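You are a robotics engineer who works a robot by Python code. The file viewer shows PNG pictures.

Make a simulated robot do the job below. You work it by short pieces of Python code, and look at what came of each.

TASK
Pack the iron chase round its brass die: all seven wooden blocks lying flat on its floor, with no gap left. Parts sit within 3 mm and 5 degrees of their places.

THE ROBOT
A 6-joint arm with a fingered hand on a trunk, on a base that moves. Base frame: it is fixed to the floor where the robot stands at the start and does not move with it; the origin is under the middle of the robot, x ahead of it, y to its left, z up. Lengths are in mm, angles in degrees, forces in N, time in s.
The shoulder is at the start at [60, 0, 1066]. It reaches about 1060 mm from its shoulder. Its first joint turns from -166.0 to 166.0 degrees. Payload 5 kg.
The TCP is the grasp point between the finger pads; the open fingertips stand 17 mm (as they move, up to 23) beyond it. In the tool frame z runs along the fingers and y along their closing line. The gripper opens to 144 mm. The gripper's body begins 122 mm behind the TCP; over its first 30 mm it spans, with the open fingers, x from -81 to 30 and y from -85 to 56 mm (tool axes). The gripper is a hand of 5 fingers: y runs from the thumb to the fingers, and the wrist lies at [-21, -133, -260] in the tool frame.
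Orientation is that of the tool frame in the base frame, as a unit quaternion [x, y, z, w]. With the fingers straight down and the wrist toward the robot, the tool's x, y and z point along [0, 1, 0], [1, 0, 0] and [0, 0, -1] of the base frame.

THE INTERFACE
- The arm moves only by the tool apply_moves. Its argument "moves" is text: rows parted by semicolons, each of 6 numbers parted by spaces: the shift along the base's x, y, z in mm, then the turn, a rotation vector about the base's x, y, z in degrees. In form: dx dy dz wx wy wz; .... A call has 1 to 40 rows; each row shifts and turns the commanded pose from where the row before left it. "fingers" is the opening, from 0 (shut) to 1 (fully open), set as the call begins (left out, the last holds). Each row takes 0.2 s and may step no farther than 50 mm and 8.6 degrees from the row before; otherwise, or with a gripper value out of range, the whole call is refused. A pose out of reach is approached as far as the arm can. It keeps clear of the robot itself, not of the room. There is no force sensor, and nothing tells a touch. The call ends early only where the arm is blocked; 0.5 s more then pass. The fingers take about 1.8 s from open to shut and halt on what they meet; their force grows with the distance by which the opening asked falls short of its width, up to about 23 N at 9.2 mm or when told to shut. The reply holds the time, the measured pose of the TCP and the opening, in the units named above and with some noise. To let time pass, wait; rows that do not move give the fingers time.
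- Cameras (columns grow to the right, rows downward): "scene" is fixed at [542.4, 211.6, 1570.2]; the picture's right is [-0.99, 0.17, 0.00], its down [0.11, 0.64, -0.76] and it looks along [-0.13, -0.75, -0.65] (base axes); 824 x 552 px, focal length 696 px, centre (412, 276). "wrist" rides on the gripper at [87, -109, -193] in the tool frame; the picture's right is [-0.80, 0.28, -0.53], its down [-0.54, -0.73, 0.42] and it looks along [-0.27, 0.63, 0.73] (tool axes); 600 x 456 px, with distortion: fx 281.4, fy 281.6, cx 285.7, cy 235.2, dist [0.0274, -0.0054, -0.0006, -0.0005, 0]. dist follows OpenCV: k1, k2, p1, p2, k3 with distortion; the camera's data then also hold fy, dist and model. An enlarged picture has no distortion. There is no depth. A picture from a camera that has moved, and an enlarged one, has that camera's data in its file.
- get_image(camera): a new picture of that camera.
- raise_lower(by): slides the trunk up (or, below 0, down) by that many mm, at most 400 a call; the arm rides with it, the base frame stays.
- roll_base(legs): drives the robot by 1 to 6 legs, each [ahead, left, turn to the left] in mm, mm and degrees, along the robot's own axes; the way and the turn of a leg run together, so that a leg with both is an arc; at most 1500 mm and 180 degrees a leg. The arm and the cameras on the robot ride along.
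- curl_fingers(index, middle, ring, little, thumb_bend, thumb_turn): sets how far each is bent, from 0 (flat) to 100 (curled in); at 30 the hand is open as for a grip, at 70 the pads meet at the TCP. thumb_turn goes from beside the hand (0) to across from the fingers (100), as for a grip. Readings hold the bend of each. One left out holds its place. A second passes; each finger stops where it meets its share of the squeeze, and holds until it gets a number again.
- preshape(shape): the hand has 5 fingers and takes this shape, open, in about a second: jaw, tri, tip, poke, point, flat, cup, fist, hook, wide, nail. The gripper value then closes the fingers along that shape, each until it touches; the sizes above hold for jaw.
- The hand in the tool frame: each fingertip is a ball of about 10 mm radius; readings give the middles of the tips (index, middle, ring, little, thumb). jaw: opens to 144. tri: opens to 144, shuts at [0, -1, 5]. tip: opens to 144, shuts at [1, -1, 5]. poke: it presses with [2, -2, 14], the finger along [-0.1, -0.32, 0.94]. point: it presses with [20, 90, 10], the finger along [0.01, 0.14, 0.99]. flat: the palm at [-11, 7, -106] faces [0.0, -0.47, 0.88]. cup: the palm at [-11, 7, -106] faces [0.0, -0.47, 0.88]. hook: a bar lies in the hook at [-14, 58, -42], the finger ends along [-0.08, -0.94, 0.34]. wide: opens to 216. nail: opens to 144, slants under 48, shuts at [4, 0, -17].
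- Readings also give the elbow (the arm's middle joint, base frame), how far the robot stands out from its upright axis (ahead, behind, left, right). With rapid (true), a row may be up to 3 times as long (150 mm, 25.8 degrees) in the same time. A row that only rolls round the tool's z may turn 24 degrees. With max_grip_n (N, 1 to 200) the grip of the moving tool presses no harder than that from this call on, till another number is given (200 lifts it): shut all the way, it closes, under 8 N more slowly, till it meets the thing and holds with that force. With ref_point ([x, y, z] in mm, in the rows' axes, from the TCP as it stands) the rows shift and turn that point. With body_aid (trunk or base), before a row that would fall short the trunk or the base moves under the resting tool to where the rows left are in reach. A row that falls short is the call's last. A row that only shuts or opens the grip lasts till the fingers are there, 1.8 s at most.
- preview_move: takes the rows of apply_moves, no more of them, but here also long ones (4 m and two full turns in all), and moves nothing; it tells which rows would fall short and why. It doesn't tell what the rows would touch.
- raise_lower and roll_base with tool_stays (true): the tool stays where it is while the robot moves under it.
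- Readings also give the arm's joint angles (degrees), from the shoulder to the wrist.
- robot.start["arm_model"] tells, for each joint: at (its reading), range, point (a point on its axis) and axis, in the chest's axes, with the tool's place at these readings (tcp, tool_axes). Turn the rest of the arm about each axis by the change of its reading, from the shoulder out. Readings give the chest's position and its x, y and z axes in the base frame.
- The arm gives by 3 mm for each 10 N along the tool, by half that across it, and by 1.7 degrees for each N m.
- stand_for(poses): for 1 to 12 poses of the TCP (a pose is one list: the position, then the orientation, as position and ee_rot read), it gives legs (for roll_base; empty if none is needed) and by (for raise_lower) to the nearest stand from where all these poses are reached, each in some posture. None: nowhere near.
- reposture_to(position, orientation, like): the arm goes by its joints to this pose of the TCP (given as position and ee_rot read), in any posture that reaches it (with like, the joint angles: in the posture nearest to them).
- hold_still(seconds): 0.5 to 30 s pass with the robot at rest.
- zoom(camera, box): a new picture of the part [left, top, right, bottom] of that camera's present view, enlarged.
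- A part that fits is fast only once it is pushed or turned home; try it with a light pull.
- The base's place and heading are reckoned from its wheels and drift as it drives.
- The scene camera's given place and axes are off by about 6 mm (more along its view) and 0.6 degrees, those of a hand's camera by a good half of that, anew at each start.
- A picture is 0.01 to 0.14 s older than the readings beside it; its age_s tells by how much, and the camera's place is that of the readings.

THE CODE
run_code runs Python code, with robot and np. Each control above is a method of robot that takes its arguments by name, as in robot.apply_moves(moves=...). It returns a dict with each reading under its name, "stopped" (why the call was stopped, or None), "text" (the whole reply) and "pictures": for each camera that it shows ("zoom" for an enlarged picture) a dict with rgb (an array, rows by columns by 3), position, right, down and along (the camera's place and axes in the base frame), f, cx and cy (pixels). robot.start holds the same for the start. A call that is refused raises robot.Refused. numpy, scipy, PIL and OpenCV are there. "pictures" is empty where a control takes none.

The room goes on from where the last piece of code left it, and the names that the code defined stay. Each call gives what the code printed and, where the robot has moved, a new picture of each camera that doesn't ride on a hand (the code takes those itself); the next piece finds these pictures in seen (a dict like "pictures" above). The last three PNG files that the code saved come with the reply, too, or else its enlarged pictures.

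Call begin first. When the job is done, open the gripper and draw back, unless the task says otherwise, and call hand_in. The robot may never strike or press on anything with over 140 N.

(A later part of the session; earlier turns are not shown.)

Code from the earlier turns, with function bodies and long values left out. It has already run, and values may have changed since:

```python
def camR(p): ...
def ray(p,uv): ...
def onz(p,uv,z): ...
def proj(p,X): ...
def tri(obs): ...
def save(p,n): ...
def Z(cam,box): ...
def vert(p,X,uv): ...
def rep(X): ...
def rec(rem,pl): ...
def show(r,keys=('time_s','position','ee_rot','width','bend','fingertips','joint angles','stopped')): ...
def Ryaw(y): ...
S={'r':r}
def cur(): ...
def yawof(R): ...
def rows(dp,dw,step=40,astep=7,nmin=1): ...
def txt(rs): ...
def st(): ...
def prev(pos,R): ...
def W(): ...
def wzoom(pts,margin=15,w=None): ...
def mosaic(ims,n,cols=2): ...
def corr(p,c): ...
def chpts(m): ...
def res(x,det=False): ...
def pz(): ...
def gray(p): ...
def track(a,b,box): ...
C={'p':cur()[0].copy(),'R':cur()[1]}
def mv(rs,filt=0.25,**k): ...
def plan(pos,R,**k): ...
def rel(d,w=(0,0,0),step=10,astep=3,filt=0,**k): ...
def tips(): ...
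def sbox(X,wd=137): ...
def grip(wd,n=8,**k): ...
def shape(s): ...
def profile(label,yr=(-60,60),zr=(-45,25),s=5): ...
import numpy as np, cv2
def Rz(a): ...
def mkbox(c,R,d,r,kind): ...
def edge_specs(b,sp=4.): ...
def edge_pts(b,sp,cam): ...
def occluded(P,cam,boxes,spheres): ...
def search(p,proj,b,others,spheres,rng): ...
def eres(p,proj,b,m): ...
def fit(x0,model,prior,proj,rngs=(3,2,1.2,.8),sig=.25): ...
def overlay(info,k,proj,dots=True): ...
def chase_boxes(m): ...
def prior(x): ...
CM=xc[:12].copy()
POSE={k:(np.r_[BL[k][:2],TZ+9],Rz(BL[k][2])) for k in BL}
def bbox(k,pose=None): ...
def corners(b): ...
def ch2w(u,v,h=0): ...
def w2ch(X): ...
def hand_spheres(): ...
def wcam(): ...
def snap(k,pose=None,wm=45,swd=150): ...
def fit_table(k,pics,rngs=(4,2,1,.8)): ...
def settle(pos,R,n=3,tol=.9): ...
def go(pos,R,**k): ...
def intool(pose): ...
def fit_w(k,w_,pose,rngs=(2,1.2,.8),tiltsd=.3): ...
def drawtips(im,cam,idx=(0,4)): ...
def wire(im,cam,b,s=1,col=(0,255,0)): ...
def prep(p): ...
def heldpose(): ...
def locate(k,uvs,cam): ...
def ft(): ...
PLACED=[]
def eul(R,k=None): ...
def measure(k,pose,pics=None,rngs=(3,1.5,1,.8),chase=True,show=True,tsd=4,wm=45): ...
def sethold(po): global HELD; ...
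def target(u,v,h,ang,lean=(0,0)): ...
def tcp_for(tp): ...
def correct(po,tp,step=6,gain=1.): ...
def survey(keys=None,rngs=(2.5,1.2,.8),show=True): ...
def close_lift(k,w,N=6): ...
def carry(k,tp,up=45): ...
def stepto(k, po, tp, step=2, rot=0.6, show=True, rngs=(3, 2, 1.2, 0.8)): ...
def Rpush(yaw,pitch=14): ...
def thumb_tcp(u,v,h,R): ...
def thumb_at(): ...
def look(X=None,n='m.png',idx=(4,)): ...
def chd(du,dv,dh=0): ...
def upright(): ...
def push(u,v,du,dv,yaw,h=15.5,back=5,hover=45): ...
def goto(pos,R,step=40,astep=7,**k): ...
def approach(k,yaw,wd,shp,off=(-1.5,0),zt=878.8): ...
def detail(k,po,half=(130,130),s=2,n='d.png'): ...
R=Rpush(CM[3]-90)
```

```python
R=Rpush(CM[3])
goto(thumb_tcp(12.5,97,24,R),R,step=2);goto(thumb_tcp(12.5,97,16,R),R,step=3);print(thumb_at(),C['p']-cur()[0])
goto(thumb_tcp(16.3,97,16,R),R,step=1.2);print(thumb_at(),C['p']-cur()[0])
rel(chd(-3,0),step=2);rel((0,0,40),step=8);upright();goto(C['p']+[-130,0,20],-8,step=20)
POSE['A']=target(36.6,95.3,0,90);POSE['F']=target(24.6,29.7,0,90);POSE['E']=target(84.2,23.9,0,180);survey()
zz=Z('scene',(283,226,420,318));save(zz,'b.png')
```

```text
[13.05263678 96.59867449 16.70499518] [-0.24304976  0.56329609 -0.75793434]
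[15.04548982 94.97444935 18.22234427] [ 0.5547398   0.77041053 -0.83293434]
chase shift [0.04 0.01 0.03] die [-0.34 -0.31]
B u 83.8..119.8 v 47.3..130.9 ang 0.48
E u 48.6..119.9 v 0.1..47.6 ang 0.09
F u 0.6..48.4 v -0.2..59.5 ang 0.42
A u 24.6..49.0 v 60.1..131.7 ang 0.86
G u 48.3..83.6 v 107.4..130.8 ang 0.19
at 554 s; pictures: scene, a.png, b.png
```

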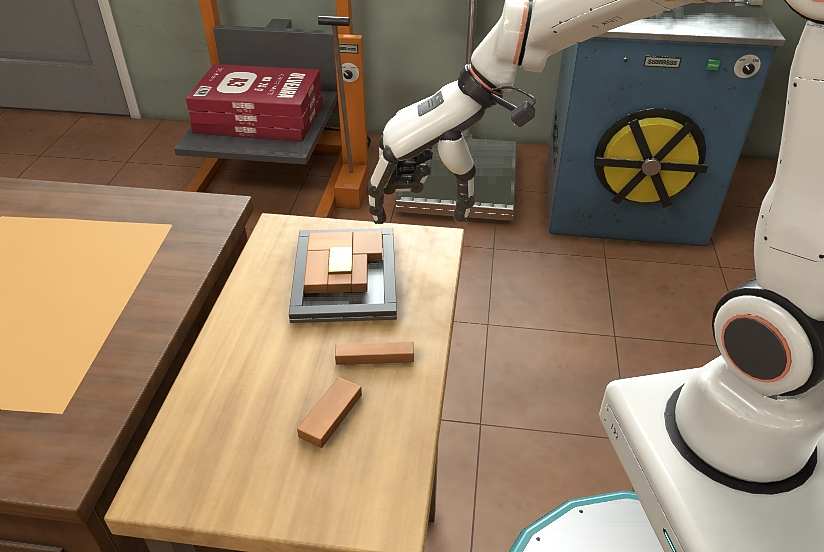

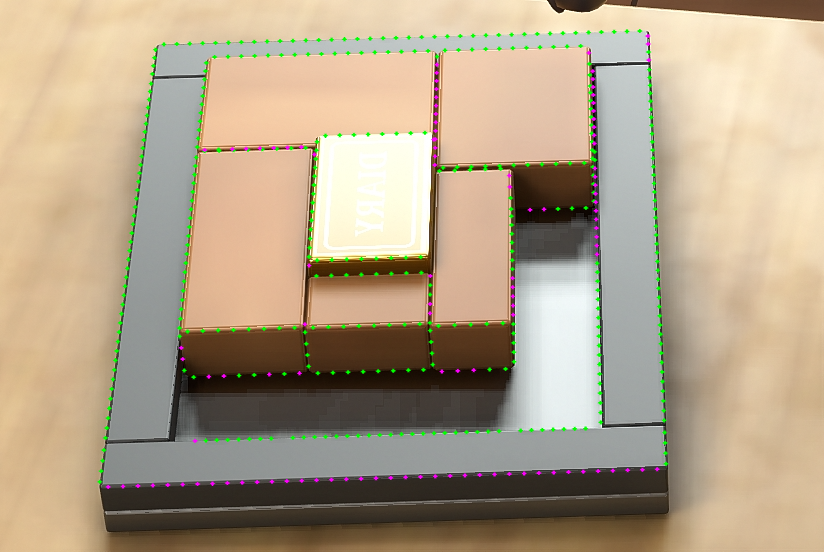

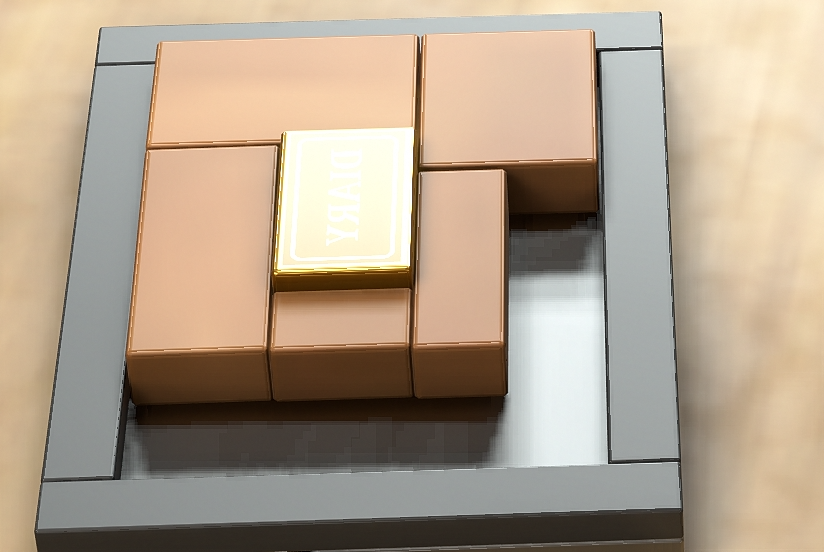

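```python
goto((520,-560,970),20,step=25,astep=5,fingers=112/144)
approach('D',51.5,112,'tip')
```

```text
D [ 534.89 -358.56  869.5    51.5 ] 0.07 88
D [ 535.6  -359.03  869.5    51.35] 0.1 83
t 563.7 pos [ 535.8 -358.7  877.2] yaw 51.57 tilt [0. 0.] w 113.0 J [32.0, 19.4, 0.0, 113.4, 30.9, 62.8, -132.2]
D [ 534.99 -358.48  869.5    51.44] 0.02 85
D [ 534.11 -357.76  869.49   51.41] 0.2 92
in tool [ 1.8 -0.1  8.2] [  0.1  66.1   6.  -12.4  -4.9 -67.    0.4 -66.6   3.7]
at 564 s; pictures: scene, m.png
```

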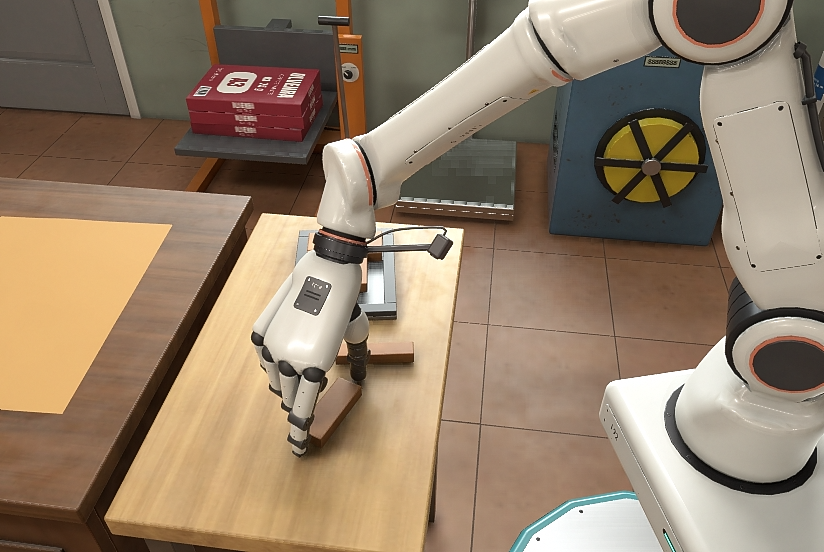

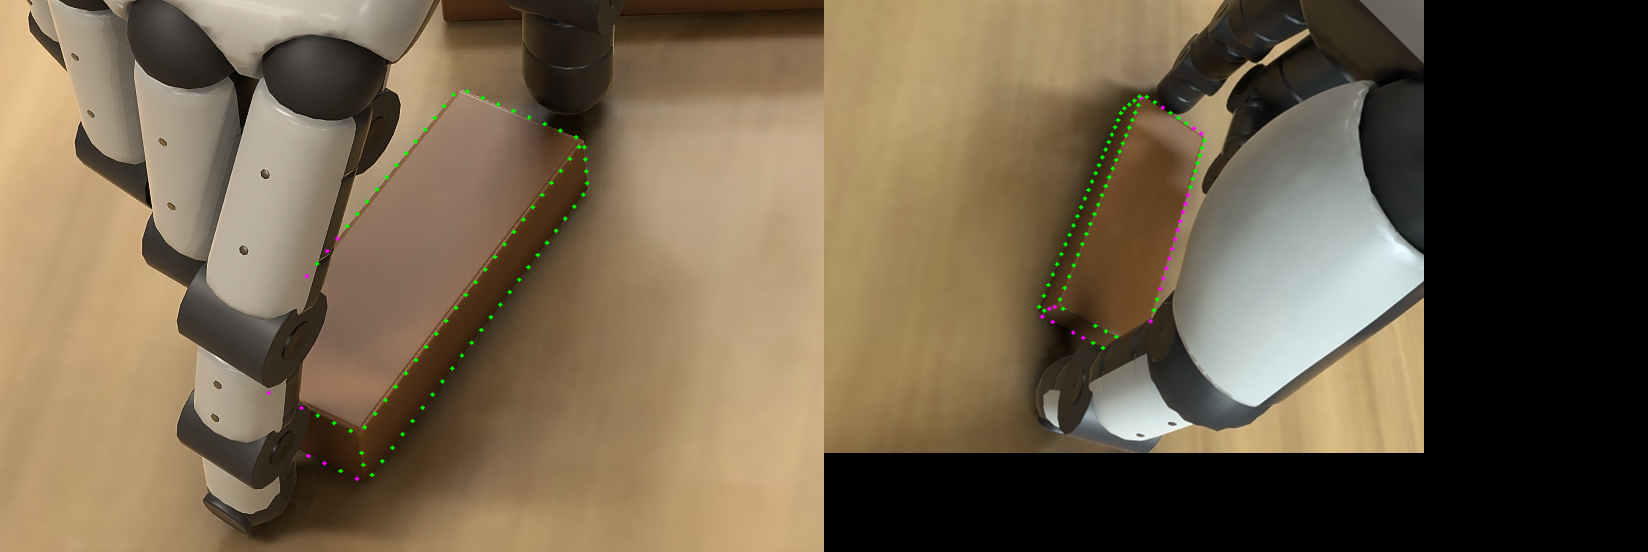

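```python
def setz(z,tol=.5):
    for i in range(4):
        dz=z-cur()[0][2]
        if abs(dz)<tol: break
        rel((0,0,dz*.8));print(cur()[0])
setz(878.8)
po=close_lift('D',95)
```

```text
[ 535.4 -360.1  879.3]
[ 535.1 -359.2  879.3]
[ 535.4 -357.2  877. ]
[ 536.3 -357.9  877.7]
t 569.4 pos [ 536.3 -357.9  877.5] yaw 51.57 tilt [ 0.11 -0.04] w 90.9 J [31.8, 19.1, 0.0, 113.5, 30.9, 62.8, -132.0]
[  0.6  55.2   5.8 -12.   -4.6 -83.1  -0.8 -56.8   3.7]
in tool [ 0.74 -1.48  8.  ] [-179.89   -0.04   90.1 ]
90.9 [  0.6  55.2   5.8 -11.8  -3.7 -83.5  -0.8 -56.8   3.7]
D uvh [ 70.69 355.63   3.54] ang -30.79 lean(u,v) [0.25 0.06] sd [0.19 0.9  1.02 0.54 0.53 0.24] wcorr [ 1.    0.87 -1.43  0.11 -0.07  0.07] med [np.float64(0.05), np.float64(0.08)] n [80, 76]
in tool [ 0.18 -1.07  8.44] [-179.71   -0.22   90.29]
at 572 s; pictures: scene, m.png
```

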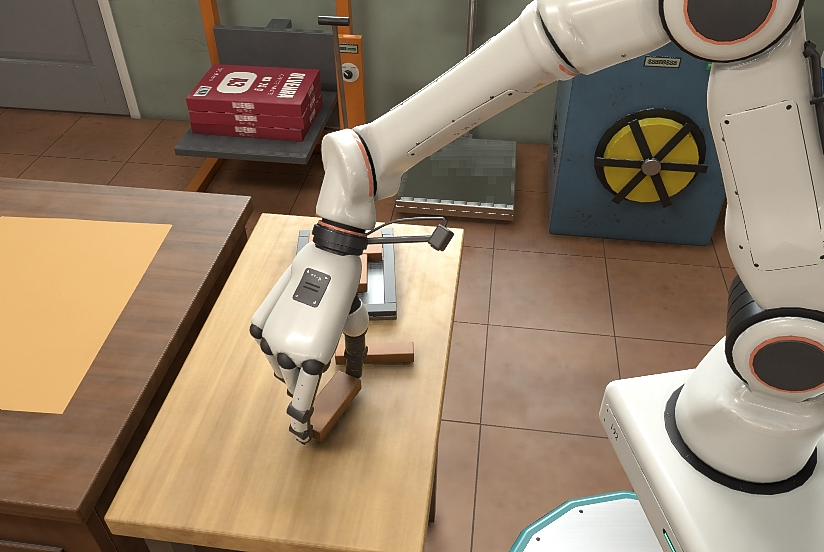

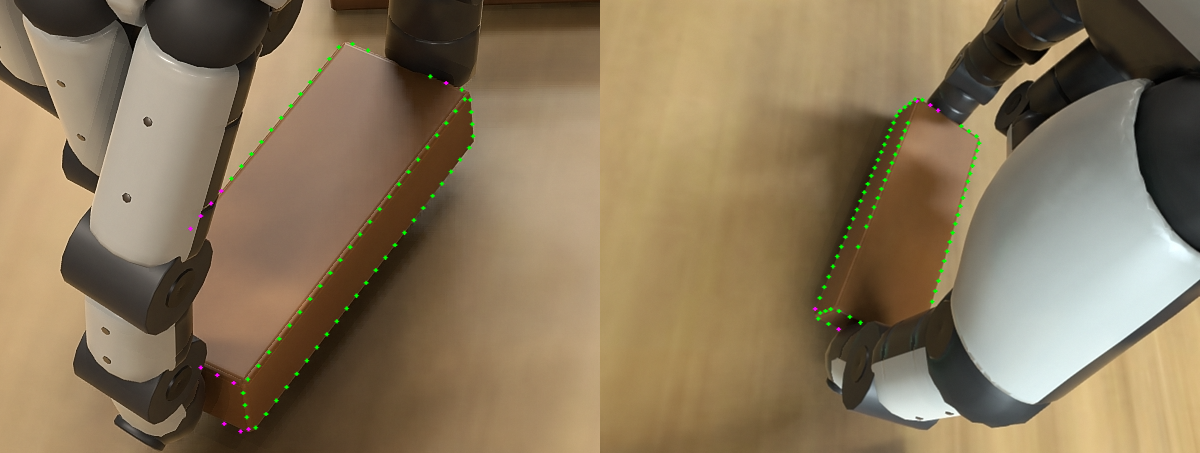

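```python
po=carry('D',target(70.8,152,31,0))
```

```text
w 90.8
t 578.9 pos [ 508.7 -562.5  915.6] yaw -7.62 tilt [ 0.24 -0.1 ] w 90.8 J [47.8, 13.2, 0.0, 115.6, 40.8, 35.5, -88.6]
D uvh [ 70.37 150.55  29.58] ang 0.29 lean(u,v) [-0.25 -0.6 ] sd [0.14 0.22 0.24 0.49 0.38 0.28] wcorr [ 1.16 -0.25  0.72 -0.06 -0.1   0.01] med [np.float64(0.13), np.float64(0.21)] n [78, 82]
in tool [-0.91 -2.31  9.29] [-179.34    0.01   90.02]
at 579 s; pictures: scene, m.png
```

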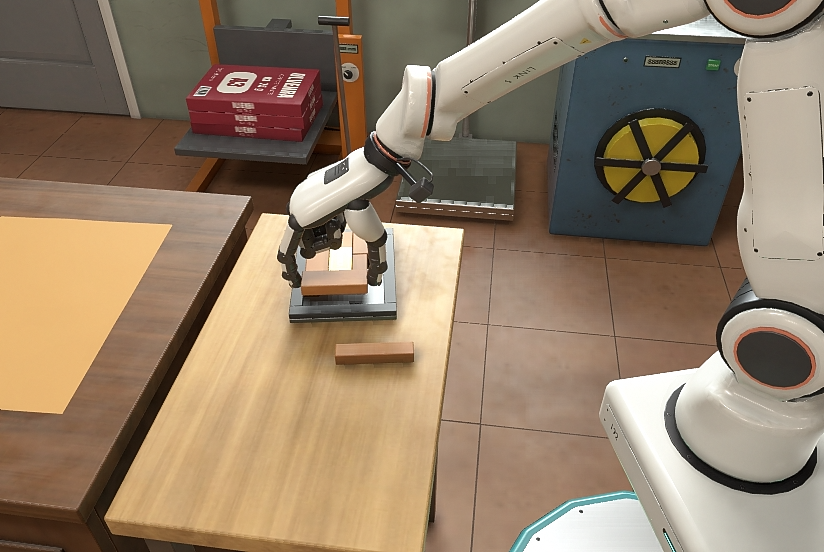

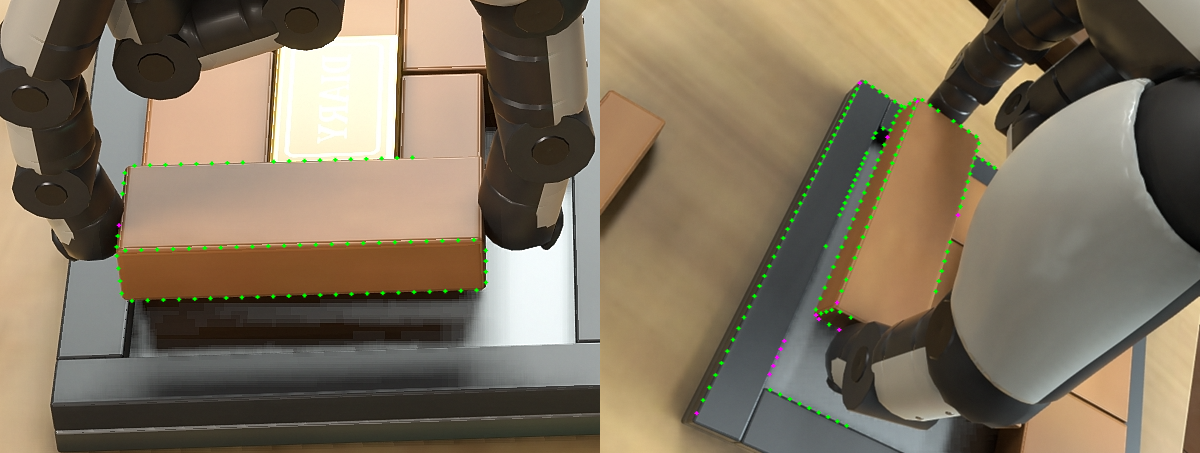

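```python
po=stepto('D',po,target(70.8,152,14,0),step=3,show=False)
po=stepto('D',po,target(70.8,148.6,13,0),step=1.5)
```

```text
D uvh [ 71.28 152.57  14.56] ang 0.33 lean(u,v) [-0.35  0.11] sd [0.14 0.24 0.27 0.44 0.38 0.26] wcorr [ 0.23  0.46  0.36 -0.02 -0.07 -0.01] med [np.float64(0.11), np.float64(0.09)] n [76, 78]
in tool [-0.48 -0.98  8.92] [-179.56    0.07   89.89]
  w 90.8 cmd-meas [0.5 0.1 0.2]
D uvh [ 70.28 148.74  12.24] ang 0.29 lean(u,v) [ 0.   -0.61] sd [0.14 0.2  0.24 0.52 0.39 0.29] wcorr [ 0.1   0.85 -0.88  0.04  0.   -0.01] med [np.float64(0.14), np.float64(0.25)] n [78, 75]
in tool [-1.11 -0.7   8.56] [-178.8     0.37   89.93]
  w 90.8 cmd-meas [ 1.1 -0.8  1.3]
at 583 s; pictures: scene, m.png
```

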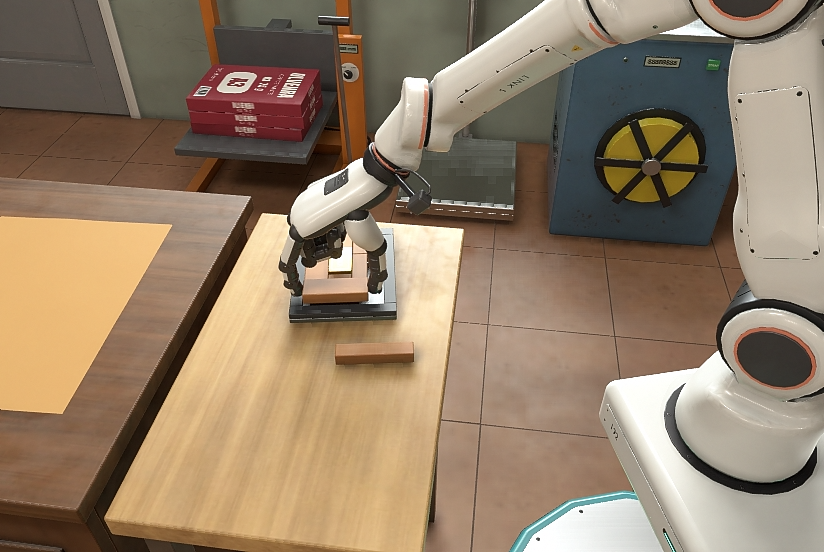

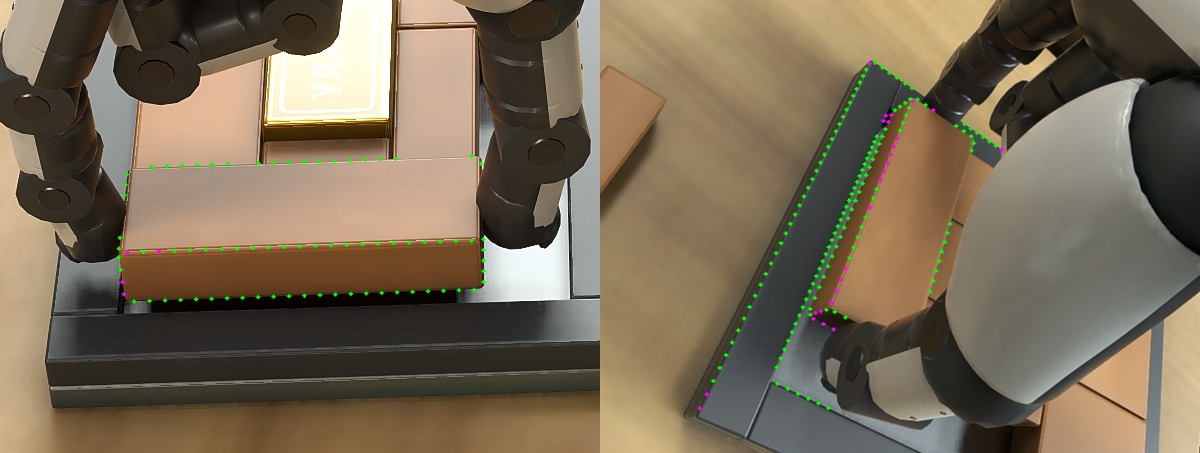

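```python
po=stepto('D',po,target(70.5,148.8,8.3,0,lean=(-4,0)),step=1.5,rot=1,show=False)
po=stepto('D',po,target(70.5,148.9,5.6,0,lean=(-4,0)),step=1.2,rot=.5)
```

```text
D uvh [ 71.01 150.03   8.27] ang -0.33 lean(u,v) [-3.7   0.71] sd [0.14 0.29 0.34 0.55 0.43 0.33] wcorr [ 0.48 -0.07 -0.4  -0.11 -0.    0.05] med [np.float64(0.09), np.float64(0.22)] n [52, 62]
in tool [-0.88 -0.47  9.82] [-179.4     0.12   90.02]
  w 90.8 cmd-meas [ 0.8 -1.8  0.1]
D uvh [ 70.39 149.44   6.17] ang 0.07 lean(u,v) [-4.3  -0.53] sd [0.15 0.3  0.33 0.53 0.42 0.33] wcorr [-0.2   0.54  0.35 -0.07  0.12  0.08] med [np.float64(0.1), np.float64(0.18)] n [53, 58]
in tool [-0.65 -1.19  8.16] [-178.37    0.25   89.79]
  w 90.8 cmd-meas [ 0.1 -2.   1.1]
at 586 s; pictures: scene, m.png
```

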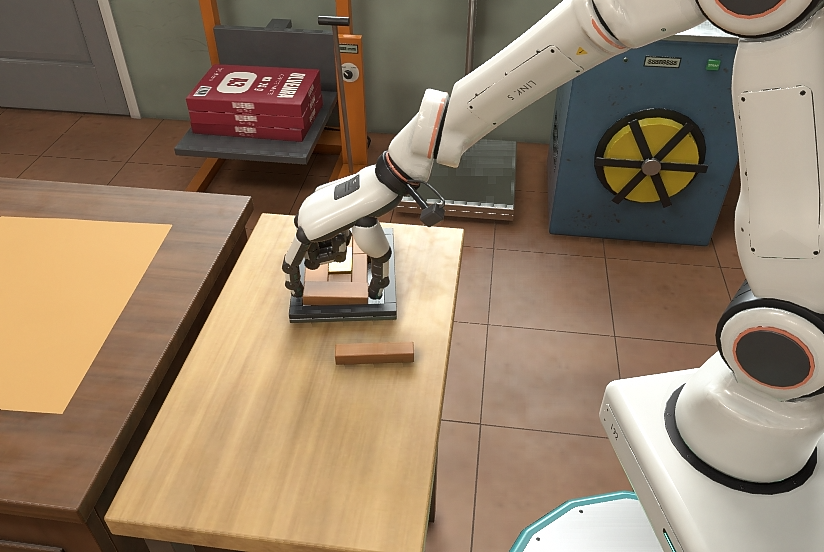

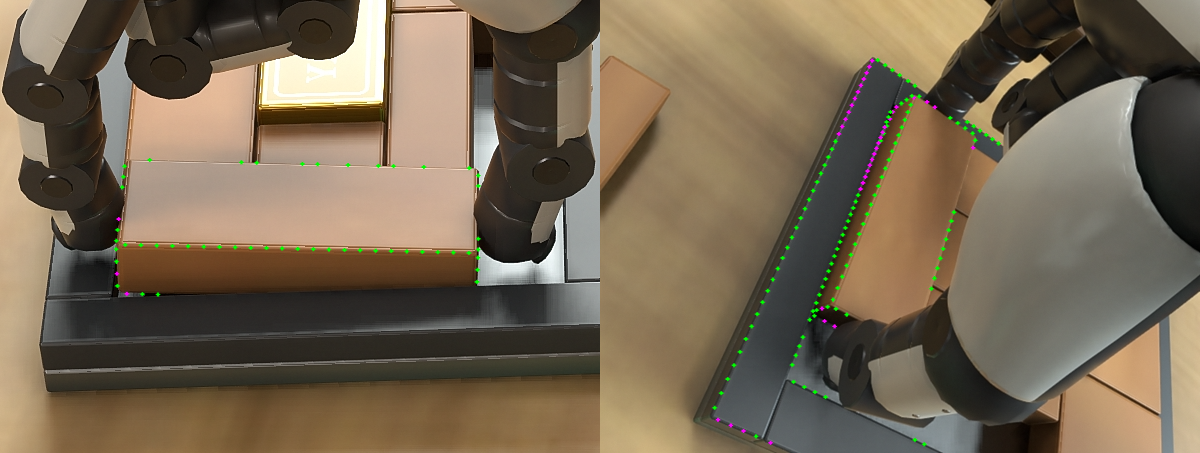

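```python
rel((0,0,-1.6));print(cur()[0],C['p']-cur()[0])
grip(98.5,n=4);print(S['r']['width'])
rel((0,0,14),step=3);rel((0,0,25),step=8);goto(C['p']+[-110,-10,25],-8,step=20,fingers=100/144)
POSE['D']=target(70.8,149.3,0,0);PLACED.append('D');survey()
```

```text
[ 506.8 -565.5  890.7] [ 0.10339963 -0.26047769 -0.25264618]
97.1
chase shift [0.05 0.02 0.05] die [-0.33 -0.32]
B u 84.0..119.9 v 47.8..131.4 ang 0.36
E u 48.6..119.9 v 0.1..47.5 ang 0.07
F u 0.7..48.3 v -0.4..59.1 ang 0.31
A u 25.6..49.0 v 59.9..131.3 ang -0.09
G u 48.3..83.7 v 107.4..130.9 ang 0.26
D u 23.4..118.8 v 131.1..166.7 ang 0.17
at 593 s; pictures: scene, a.png
```

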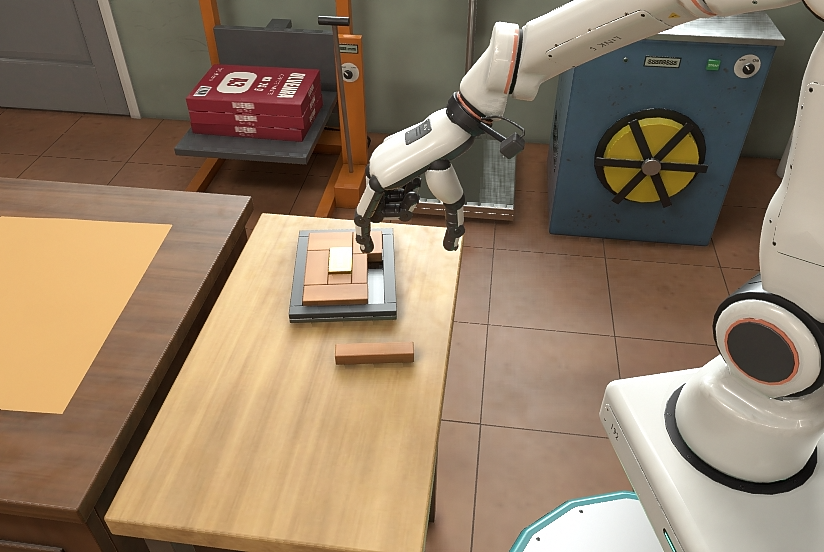

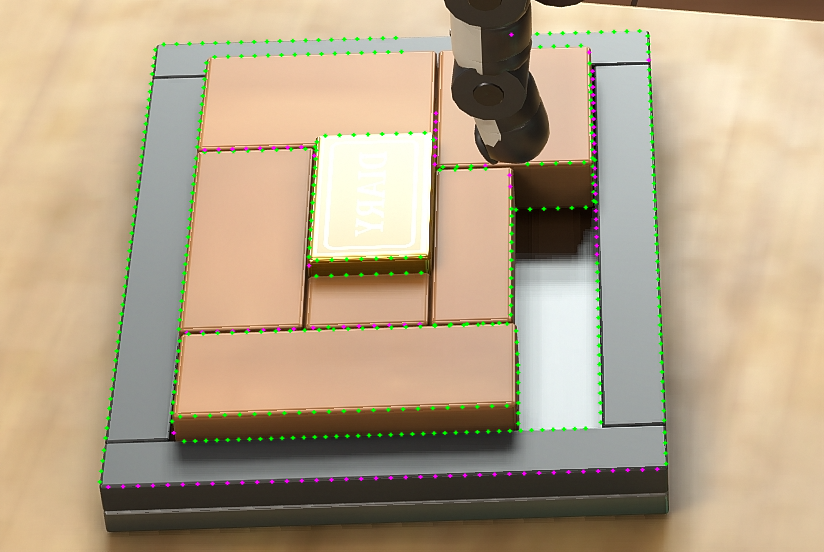

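```python
push(11.7,148.5,4.5,0,CM[3],h=16.5,back=0)
rel(chd(-3,0),step=2);rel((0,0,40),step=8);upright();goto(C['p']+[-150,0,20],-8,step=20)
POSE['D']=target(72.2,149,0,0);survey()
```

```text
at [ 12.9 145.8  16.2] [-0.7  1.9  0.4]
end [ 16.2 147.5  16.2] [-0.3  0.6  0.5] [0.1, -61.3, 4.0] [53.1, 13.9, 0.0, 123.9, 78.0, 38.8, -130.4]
chase shift [0.02 0.02 0.03] die [-0.3  -0.32]
B u 84.1..119.8 v 47.8..131.3 ang 0.31
E u 48.6..119.9 v 0.1..47.5 ang 0.09
F u 0.6..48.5 v -0.3..59.5 ang 0.60
A u 24.1..48.7 v 59.7..131.5 ang 1.06
G u 49.2..84.6 v 107.5..130.9 ang 0.14
D u 24.4..119.9 v 131.1..166.8 ang 0.29
at 606 s; pictures: scene, a.png
```

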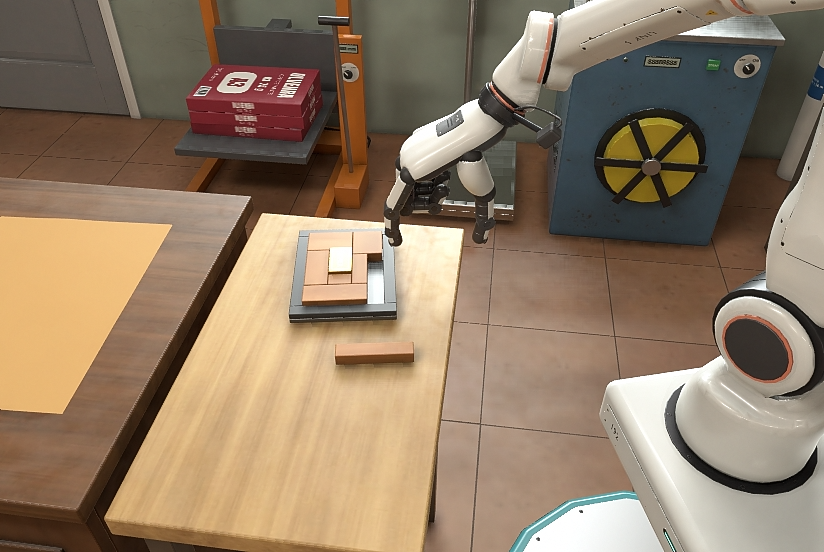

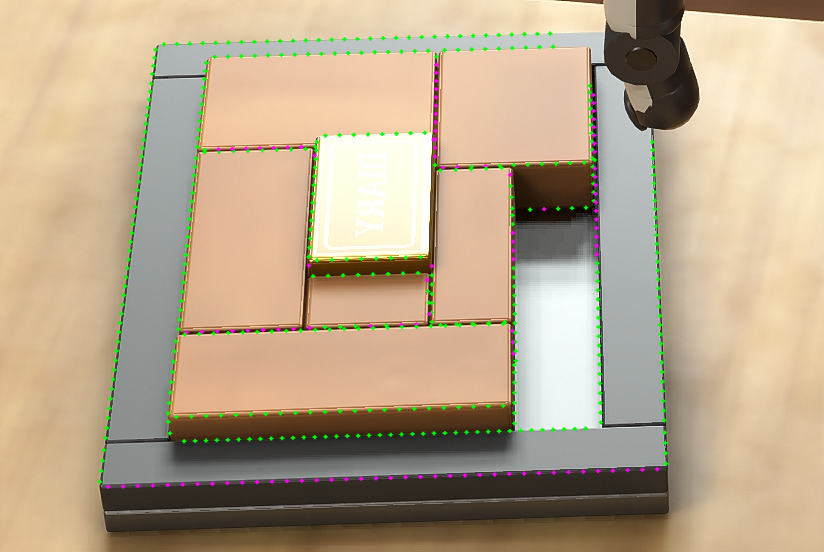

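```python
goto((520,-630,985),-8,step=25,fingers=40/144);goto((520,-630,985),-97.9,astep=5)
approach('C',-97.9,40,'tip',off=(-11,0),zt=879.3)
```

```text
C [ 465.63 -447.76  869.5   172.05] 0.1 79
C [ 466.99 -447.6   869.5   171.78] 0.08 59
t 621.3 pos [ 456.7 -445.2  879.5] yaw -97.91 tilt [0.48 0.31] w 42.6 J [13.1, 8.5, 0.0, 128.0, -65.5, 60.1, 103.3]
C [ 465.64 -447.7   869.5   172.08] 0.1 73
C [ 466.6  -446.61  869.5   171.94] 0.18 71
in tool [10.  -0.  10.3] [  1.2  30.2   5.8 -12.2  -5.3 -67.2   0.1 -32.1   4.1]
at 622 s; pictures: scene, m.png
```

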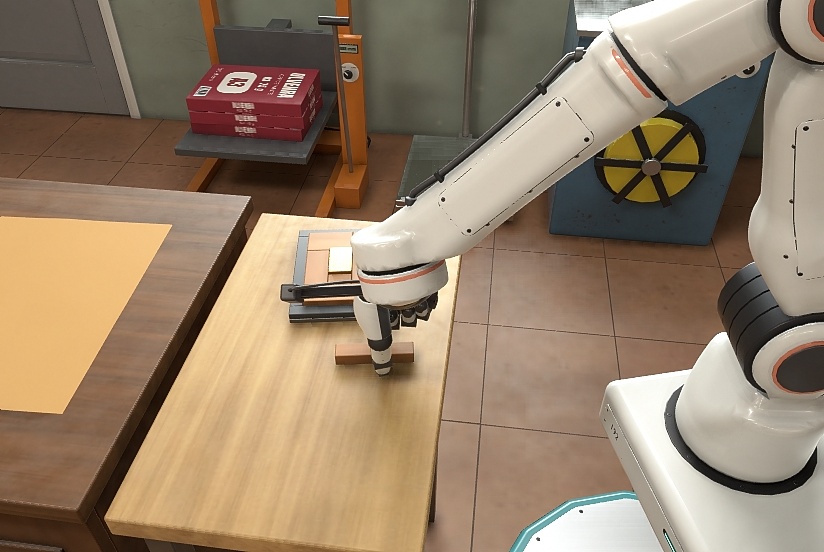

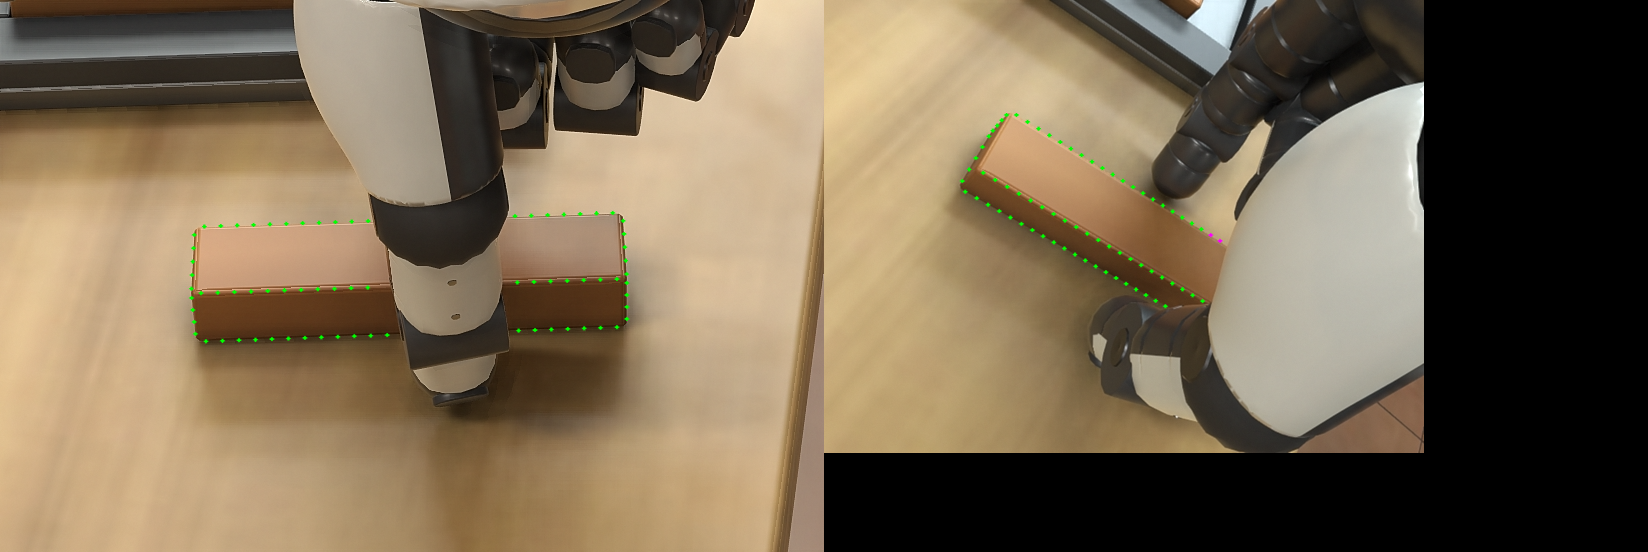

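```python
po=close_lift('C',23)
robot.hold_still(seconds=10)
po=measure('C',po,chase=False,rngs=(4,2,1.2,.8),tsd=6);sethold(po);print(S['r']['width'],ft())
```

```text
t 625.7 pos [ 456.7 -445.3  879.6] yaw -97.91 tilt [0.48 0.31] w 20.2 J [13.1, 8.5, 0.0, 128.0, -65.5, 60.1, 103.3]
[  1.3  18.9   5.  -11.2  -3.3 -82.9  -0.1 -21.    3.8]
in tool [ 9.08  1.28 10.16] [-179.63    0.43 -180.  ]
20.2 [  1.3  18.9   5.  -11.2  -3.3 -82.9  -0.1 -21.    3.8]
C uvh [ 14.18 260.78   2.46] ang 0.18 lean(u,v) [ 1.32 -1.08] sd [0.16 0.99 1.06 0.78 0.72 0.62] wcorr [-0.8  -0.2  -0.15 -0.03  0.09  0.01] med [np.float64(0.11), np.float64(0.01)] n [70, 55]
in tool [9.78 1.32 9.76] [179.4    1.63 179.85]
C uvh [ 14.15 260.73   2.38] ang 0.20 lean(u,v) [ 1.34 -1.04] sd [0.16 0.98 1.05 0.79 0.73 0.61] wcorr [-0.76 -0.23 -0.14 -0.03  0.09  0.01] med [np.float64(0.11), np.float64(0.02)] n [70, 55]
in tool [9.74 1.48 9.87] [179.33   1.77 179.94]
20.2 [  1.3  18.9   5.  -11.2  -3.3 -82.9  -0.1 -21.    3.8]
at 639 s; pictures: scene, m.png
```

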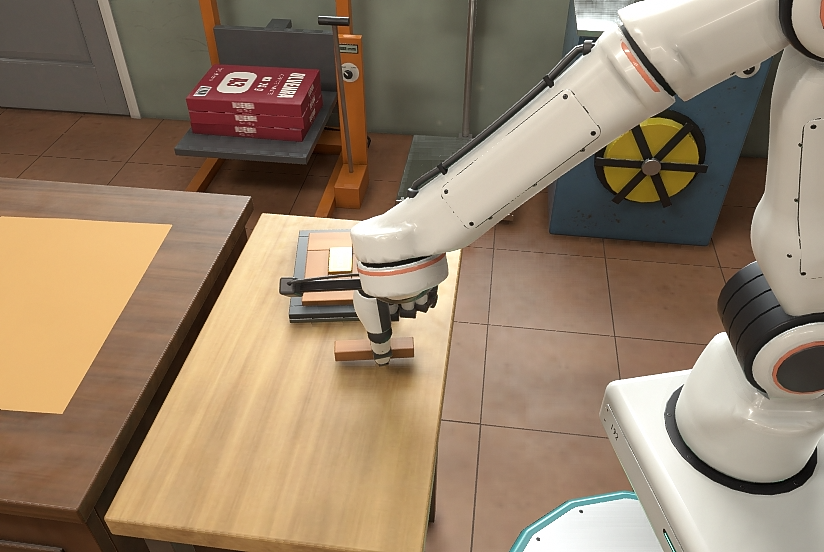

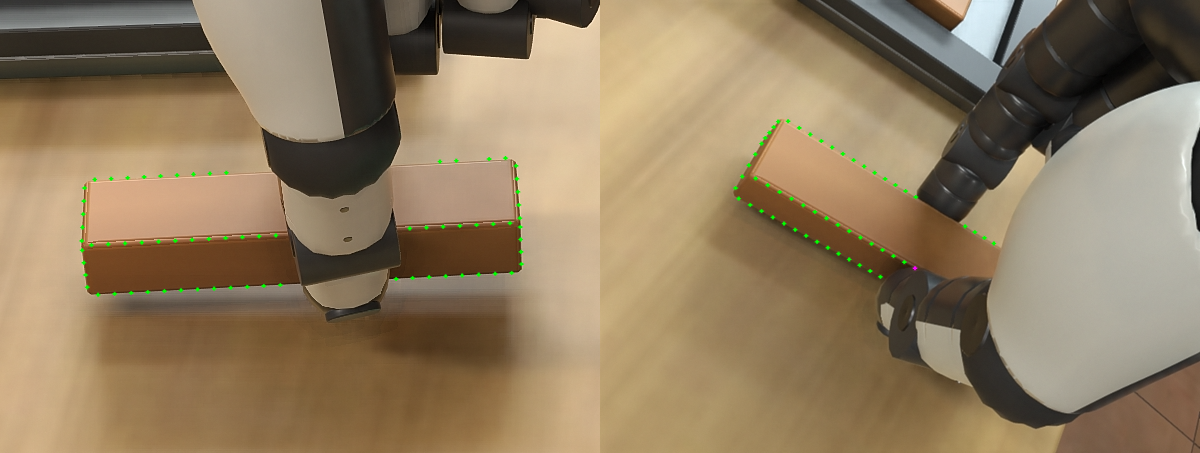

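```python
rel((0,0,940-cur()[0][2]),step=6)
goto((490,-625,942),-97.9,step=14);print(S['r']['width'])
goto((490,-625,942),-8,astep=3.5);print(S['r']['width'])
tp=target(10.5,113,36,-90);p_,R_=tcp_for(tp)
goto((p_[0],p_[1],935),R_,step=10);goto(p_,R_,step=5);st()
po=measure('C',heldpose(),rngs=(5,3,1.5,.8));sethold(po)
```

```text
20.2
20.2
t 653.2 pos [ 437.  -602.4  921.7] yaw -7.87 tilt [0.77 1.73] w 20.2 J [58.6, 12.2, 0.0, 116.1, 39.3, 45.5, -99.5]
C uvh [  6.25 115.12  37.7 ] ang 0.56 lean(u,v) [0.43 0.1 ] sd [0.1  0.01 0.02 0.01 0.   0.13] wcorr [ 0.87 -1.15 -0.63  0.01  0.15  0.  ] med [np.float64(0.2), np.float64(0.25)] n [65, 44]
in tool [12.57 -1.1   8.07] [179.03   1.91 179.49]
at 654 s; pictures: scene, m.png
```

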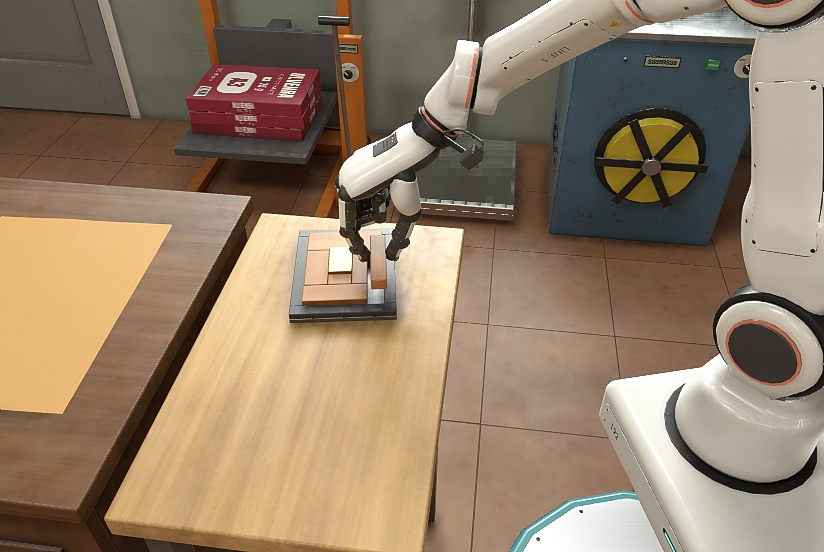

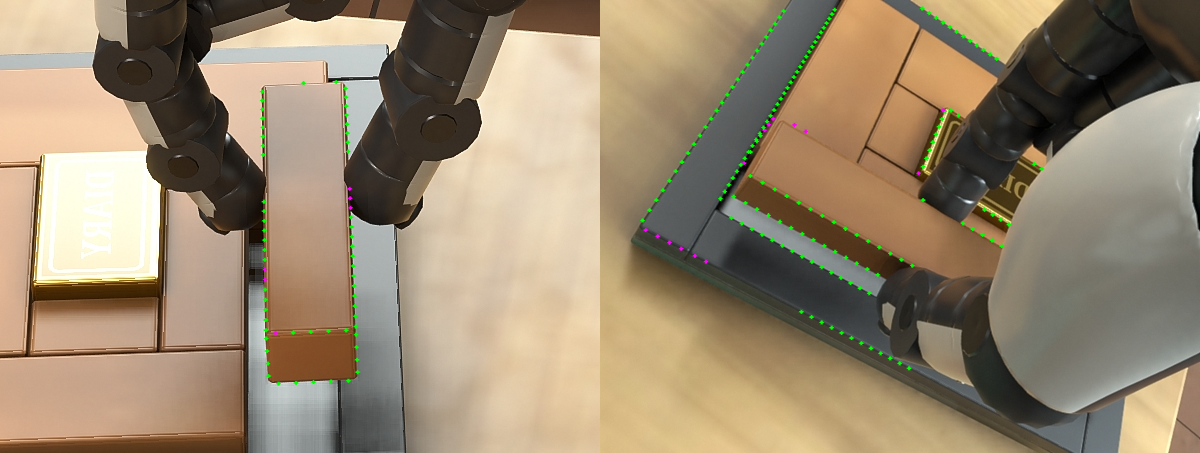

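```python
_search=search
def search(p,proj,b,others,spheres,rng):
    m=_search(p,proj,b,others,spheres,rng)
    if m is not None:
        P=edge_pts(b,m['sp'],np.array(p['position'],float))[0];m['loc']=(P-b['c'])@b['R']
    return m
def eres(p,proj,b,m):
    P=b['c']+m['loc']@b['R'].T
    return ((proj(p,P)-m['q'])*m['N']).sum(1)/m['ppm']
po=measure('C',po,pics=S['pics'],rngs=(2,1.2,.8),tsd=1.5,show=False);sethold(po)
po=stepto('C',po,target(10,114.5,30,-90,lean=(0,9)),step=2,rot=1,show=False)
po=stepto('C',po,target(10.3,114.5,22.5,-90,lean=(0,9)),step=2,rot=.6)
```

```text
C uvh [  6.45 113.62  36.77] ang 0.53 lean(u,v) [-0.02  0.12] sd [0.11 0.28 0.33 0.36 0.69 0.12] wcorr [-0.01 -0.64 -0.37 -0.08  0.   -0.02] med [np.float64(0.11), np.float64(0.1)] n [63, 46]
in tool [11.04 -0.91  8.96] [179.48   1.93 179.52]
C uvh [  9.9  114.8   29.78] ang -0.05 lean(u,v) [0.57 8.45] sd [0.07 0.24 0.27 0.33 0.49 0.14] wcorr [-0.11 -0.16 -1.18 -0.03 -0.06 -0.08] med [np.float64(0.09), np.float64(0.11)] n [65, 44]
in tool [11.48 -0.9  10.46] [178.89   1.45 179.55]
  w 20.2 cmd-meas [ 1.4  0.3 -1.3]
C uvh [ 10.67 114.09  22.67] ang -0.04 lean(u,v) [0.53 9.1 ] sd [0.08 0.23 0.28 0.35 0.5  0.14] wcorr [-0.21 -0.42 -0.14 -0.01 -0.02 -0.11] med [np.float64(0.08), np.float64(0.1)] n [65, 53]
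in tool [11.92 -1.46  9.93] [178.5    1.73 179.59]
  w 20.2 cmd-meas [ 0.6  1.3 -1. ]
at 657 s; pictures: scene, m.png
```

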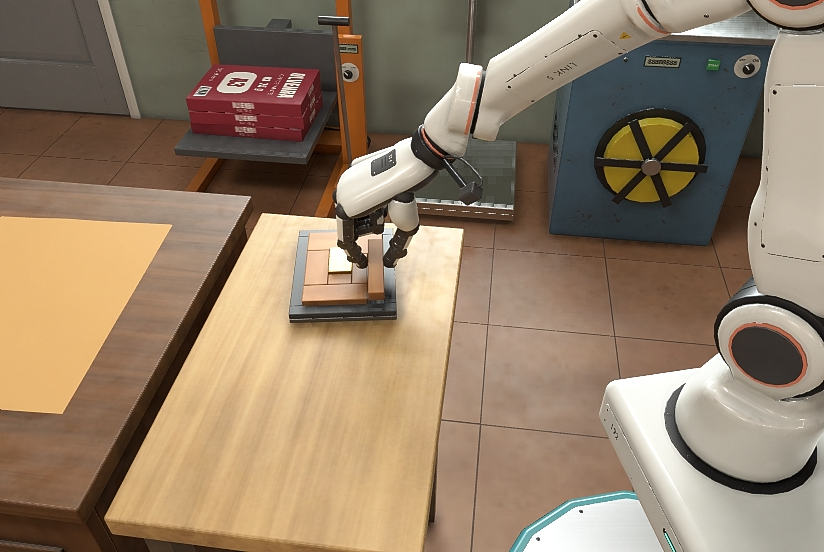

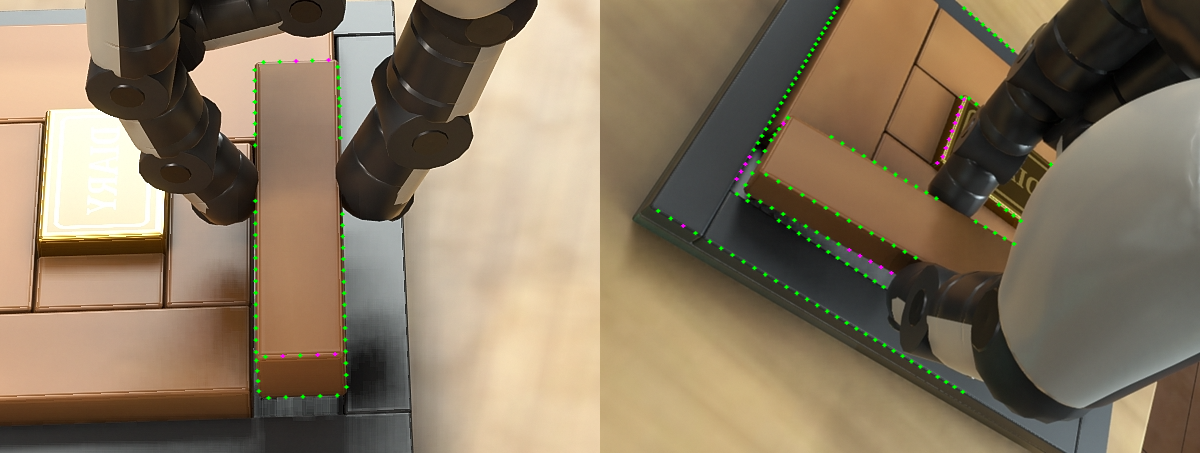

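```python
po=stepto('C',po,target(12.9,114.8,20.8,-90,lean=(0,9)),step=1.2,rot=.6,show=False,rngs=(2,1.2,.8))
detail('C',po,half=(150,190),s=2)
```

```text
C uvh [ 12.42 114.35  21.  ] ang 0.16 lean(u,v) [-0.21  9.1 ] sd [0.09 0.24 0.27 0.33 0.54 0.2 ] wcorr [-0.09 -0.96 -0.09 -0.09 -0.06 -0.14] med [np.float64(0.13), np.float64(0.09)] n [66, 51]
in tool [ 9.83 -1.14  9.88] [178.91   1.75 179.36]
  w 20.2 cmd-meas [ 1.1 -0.4 -0.9]
at 659 s; pictures: scene, d.png
```

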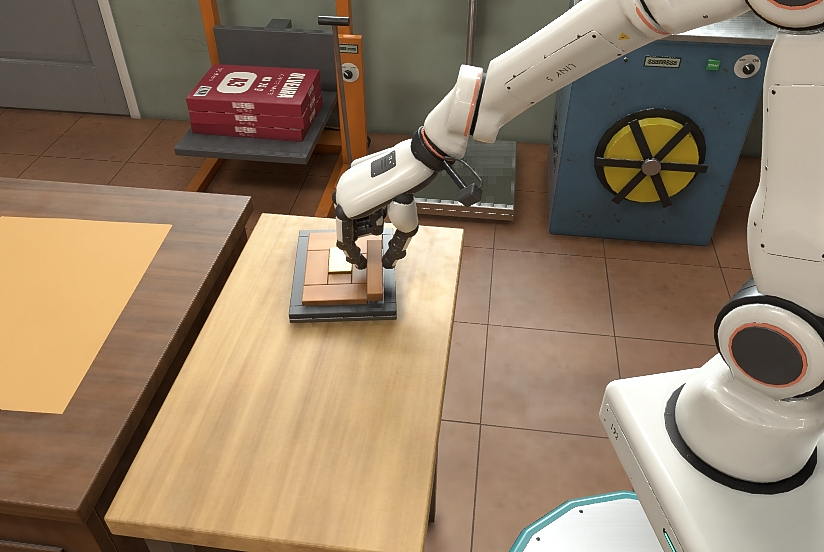

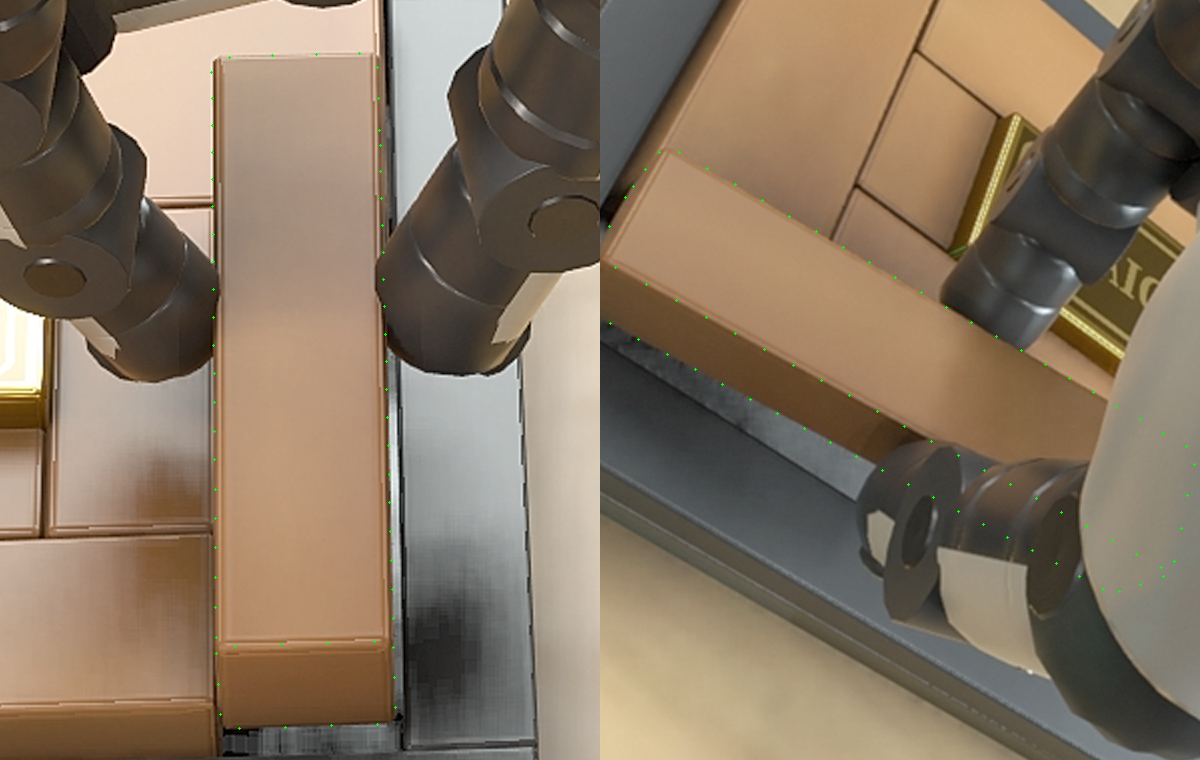

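```python
po=stepto('C',po,target(12.5,114.9,16.2,-90,lean=(0,9.1)),step=1.2,rot=.5,show=False,rngs=(2,1.2,.8))
q=w2ch(corners(bbox('C',po)));print(q.round(1));print('index',w2ch(tips()[0]).round(1))
detail('C',po,half=(150,190),s=2)
```

```text
C uvh [ 12.13 116.41  16.66] ang -0.19 lean(u,v) [-0.17  9.57] sd [0.09 0.39 0.29 0.44 0.53 0.16] wcorr [ 1.11 -0.3  -0.45  0.   -0.14 -0.04] med [np.float64(0.1), np.float64(0.09)] n [60, 48]
in tool [12.43 -1.25  9.79] [178.81   2.31 179.59]
  w 20.2 cmd-meas [ 1.6  0.6 -1.6]
[[  0.7 167.8   7.8]
 [  0.6 170.8  25.5]
 [ 24.  167.8   7.9]
 [ 23.9 170.8  25.6]
 [  0.3  62.   25.7]
 [  0.3  65.1  43.5]
 [ 23.6  62.   25.8]
 [ 23.6  65.   43.5]]
index [ 32.1 105.9  32.3]
at 661 s; pictures: scene, d.png
```

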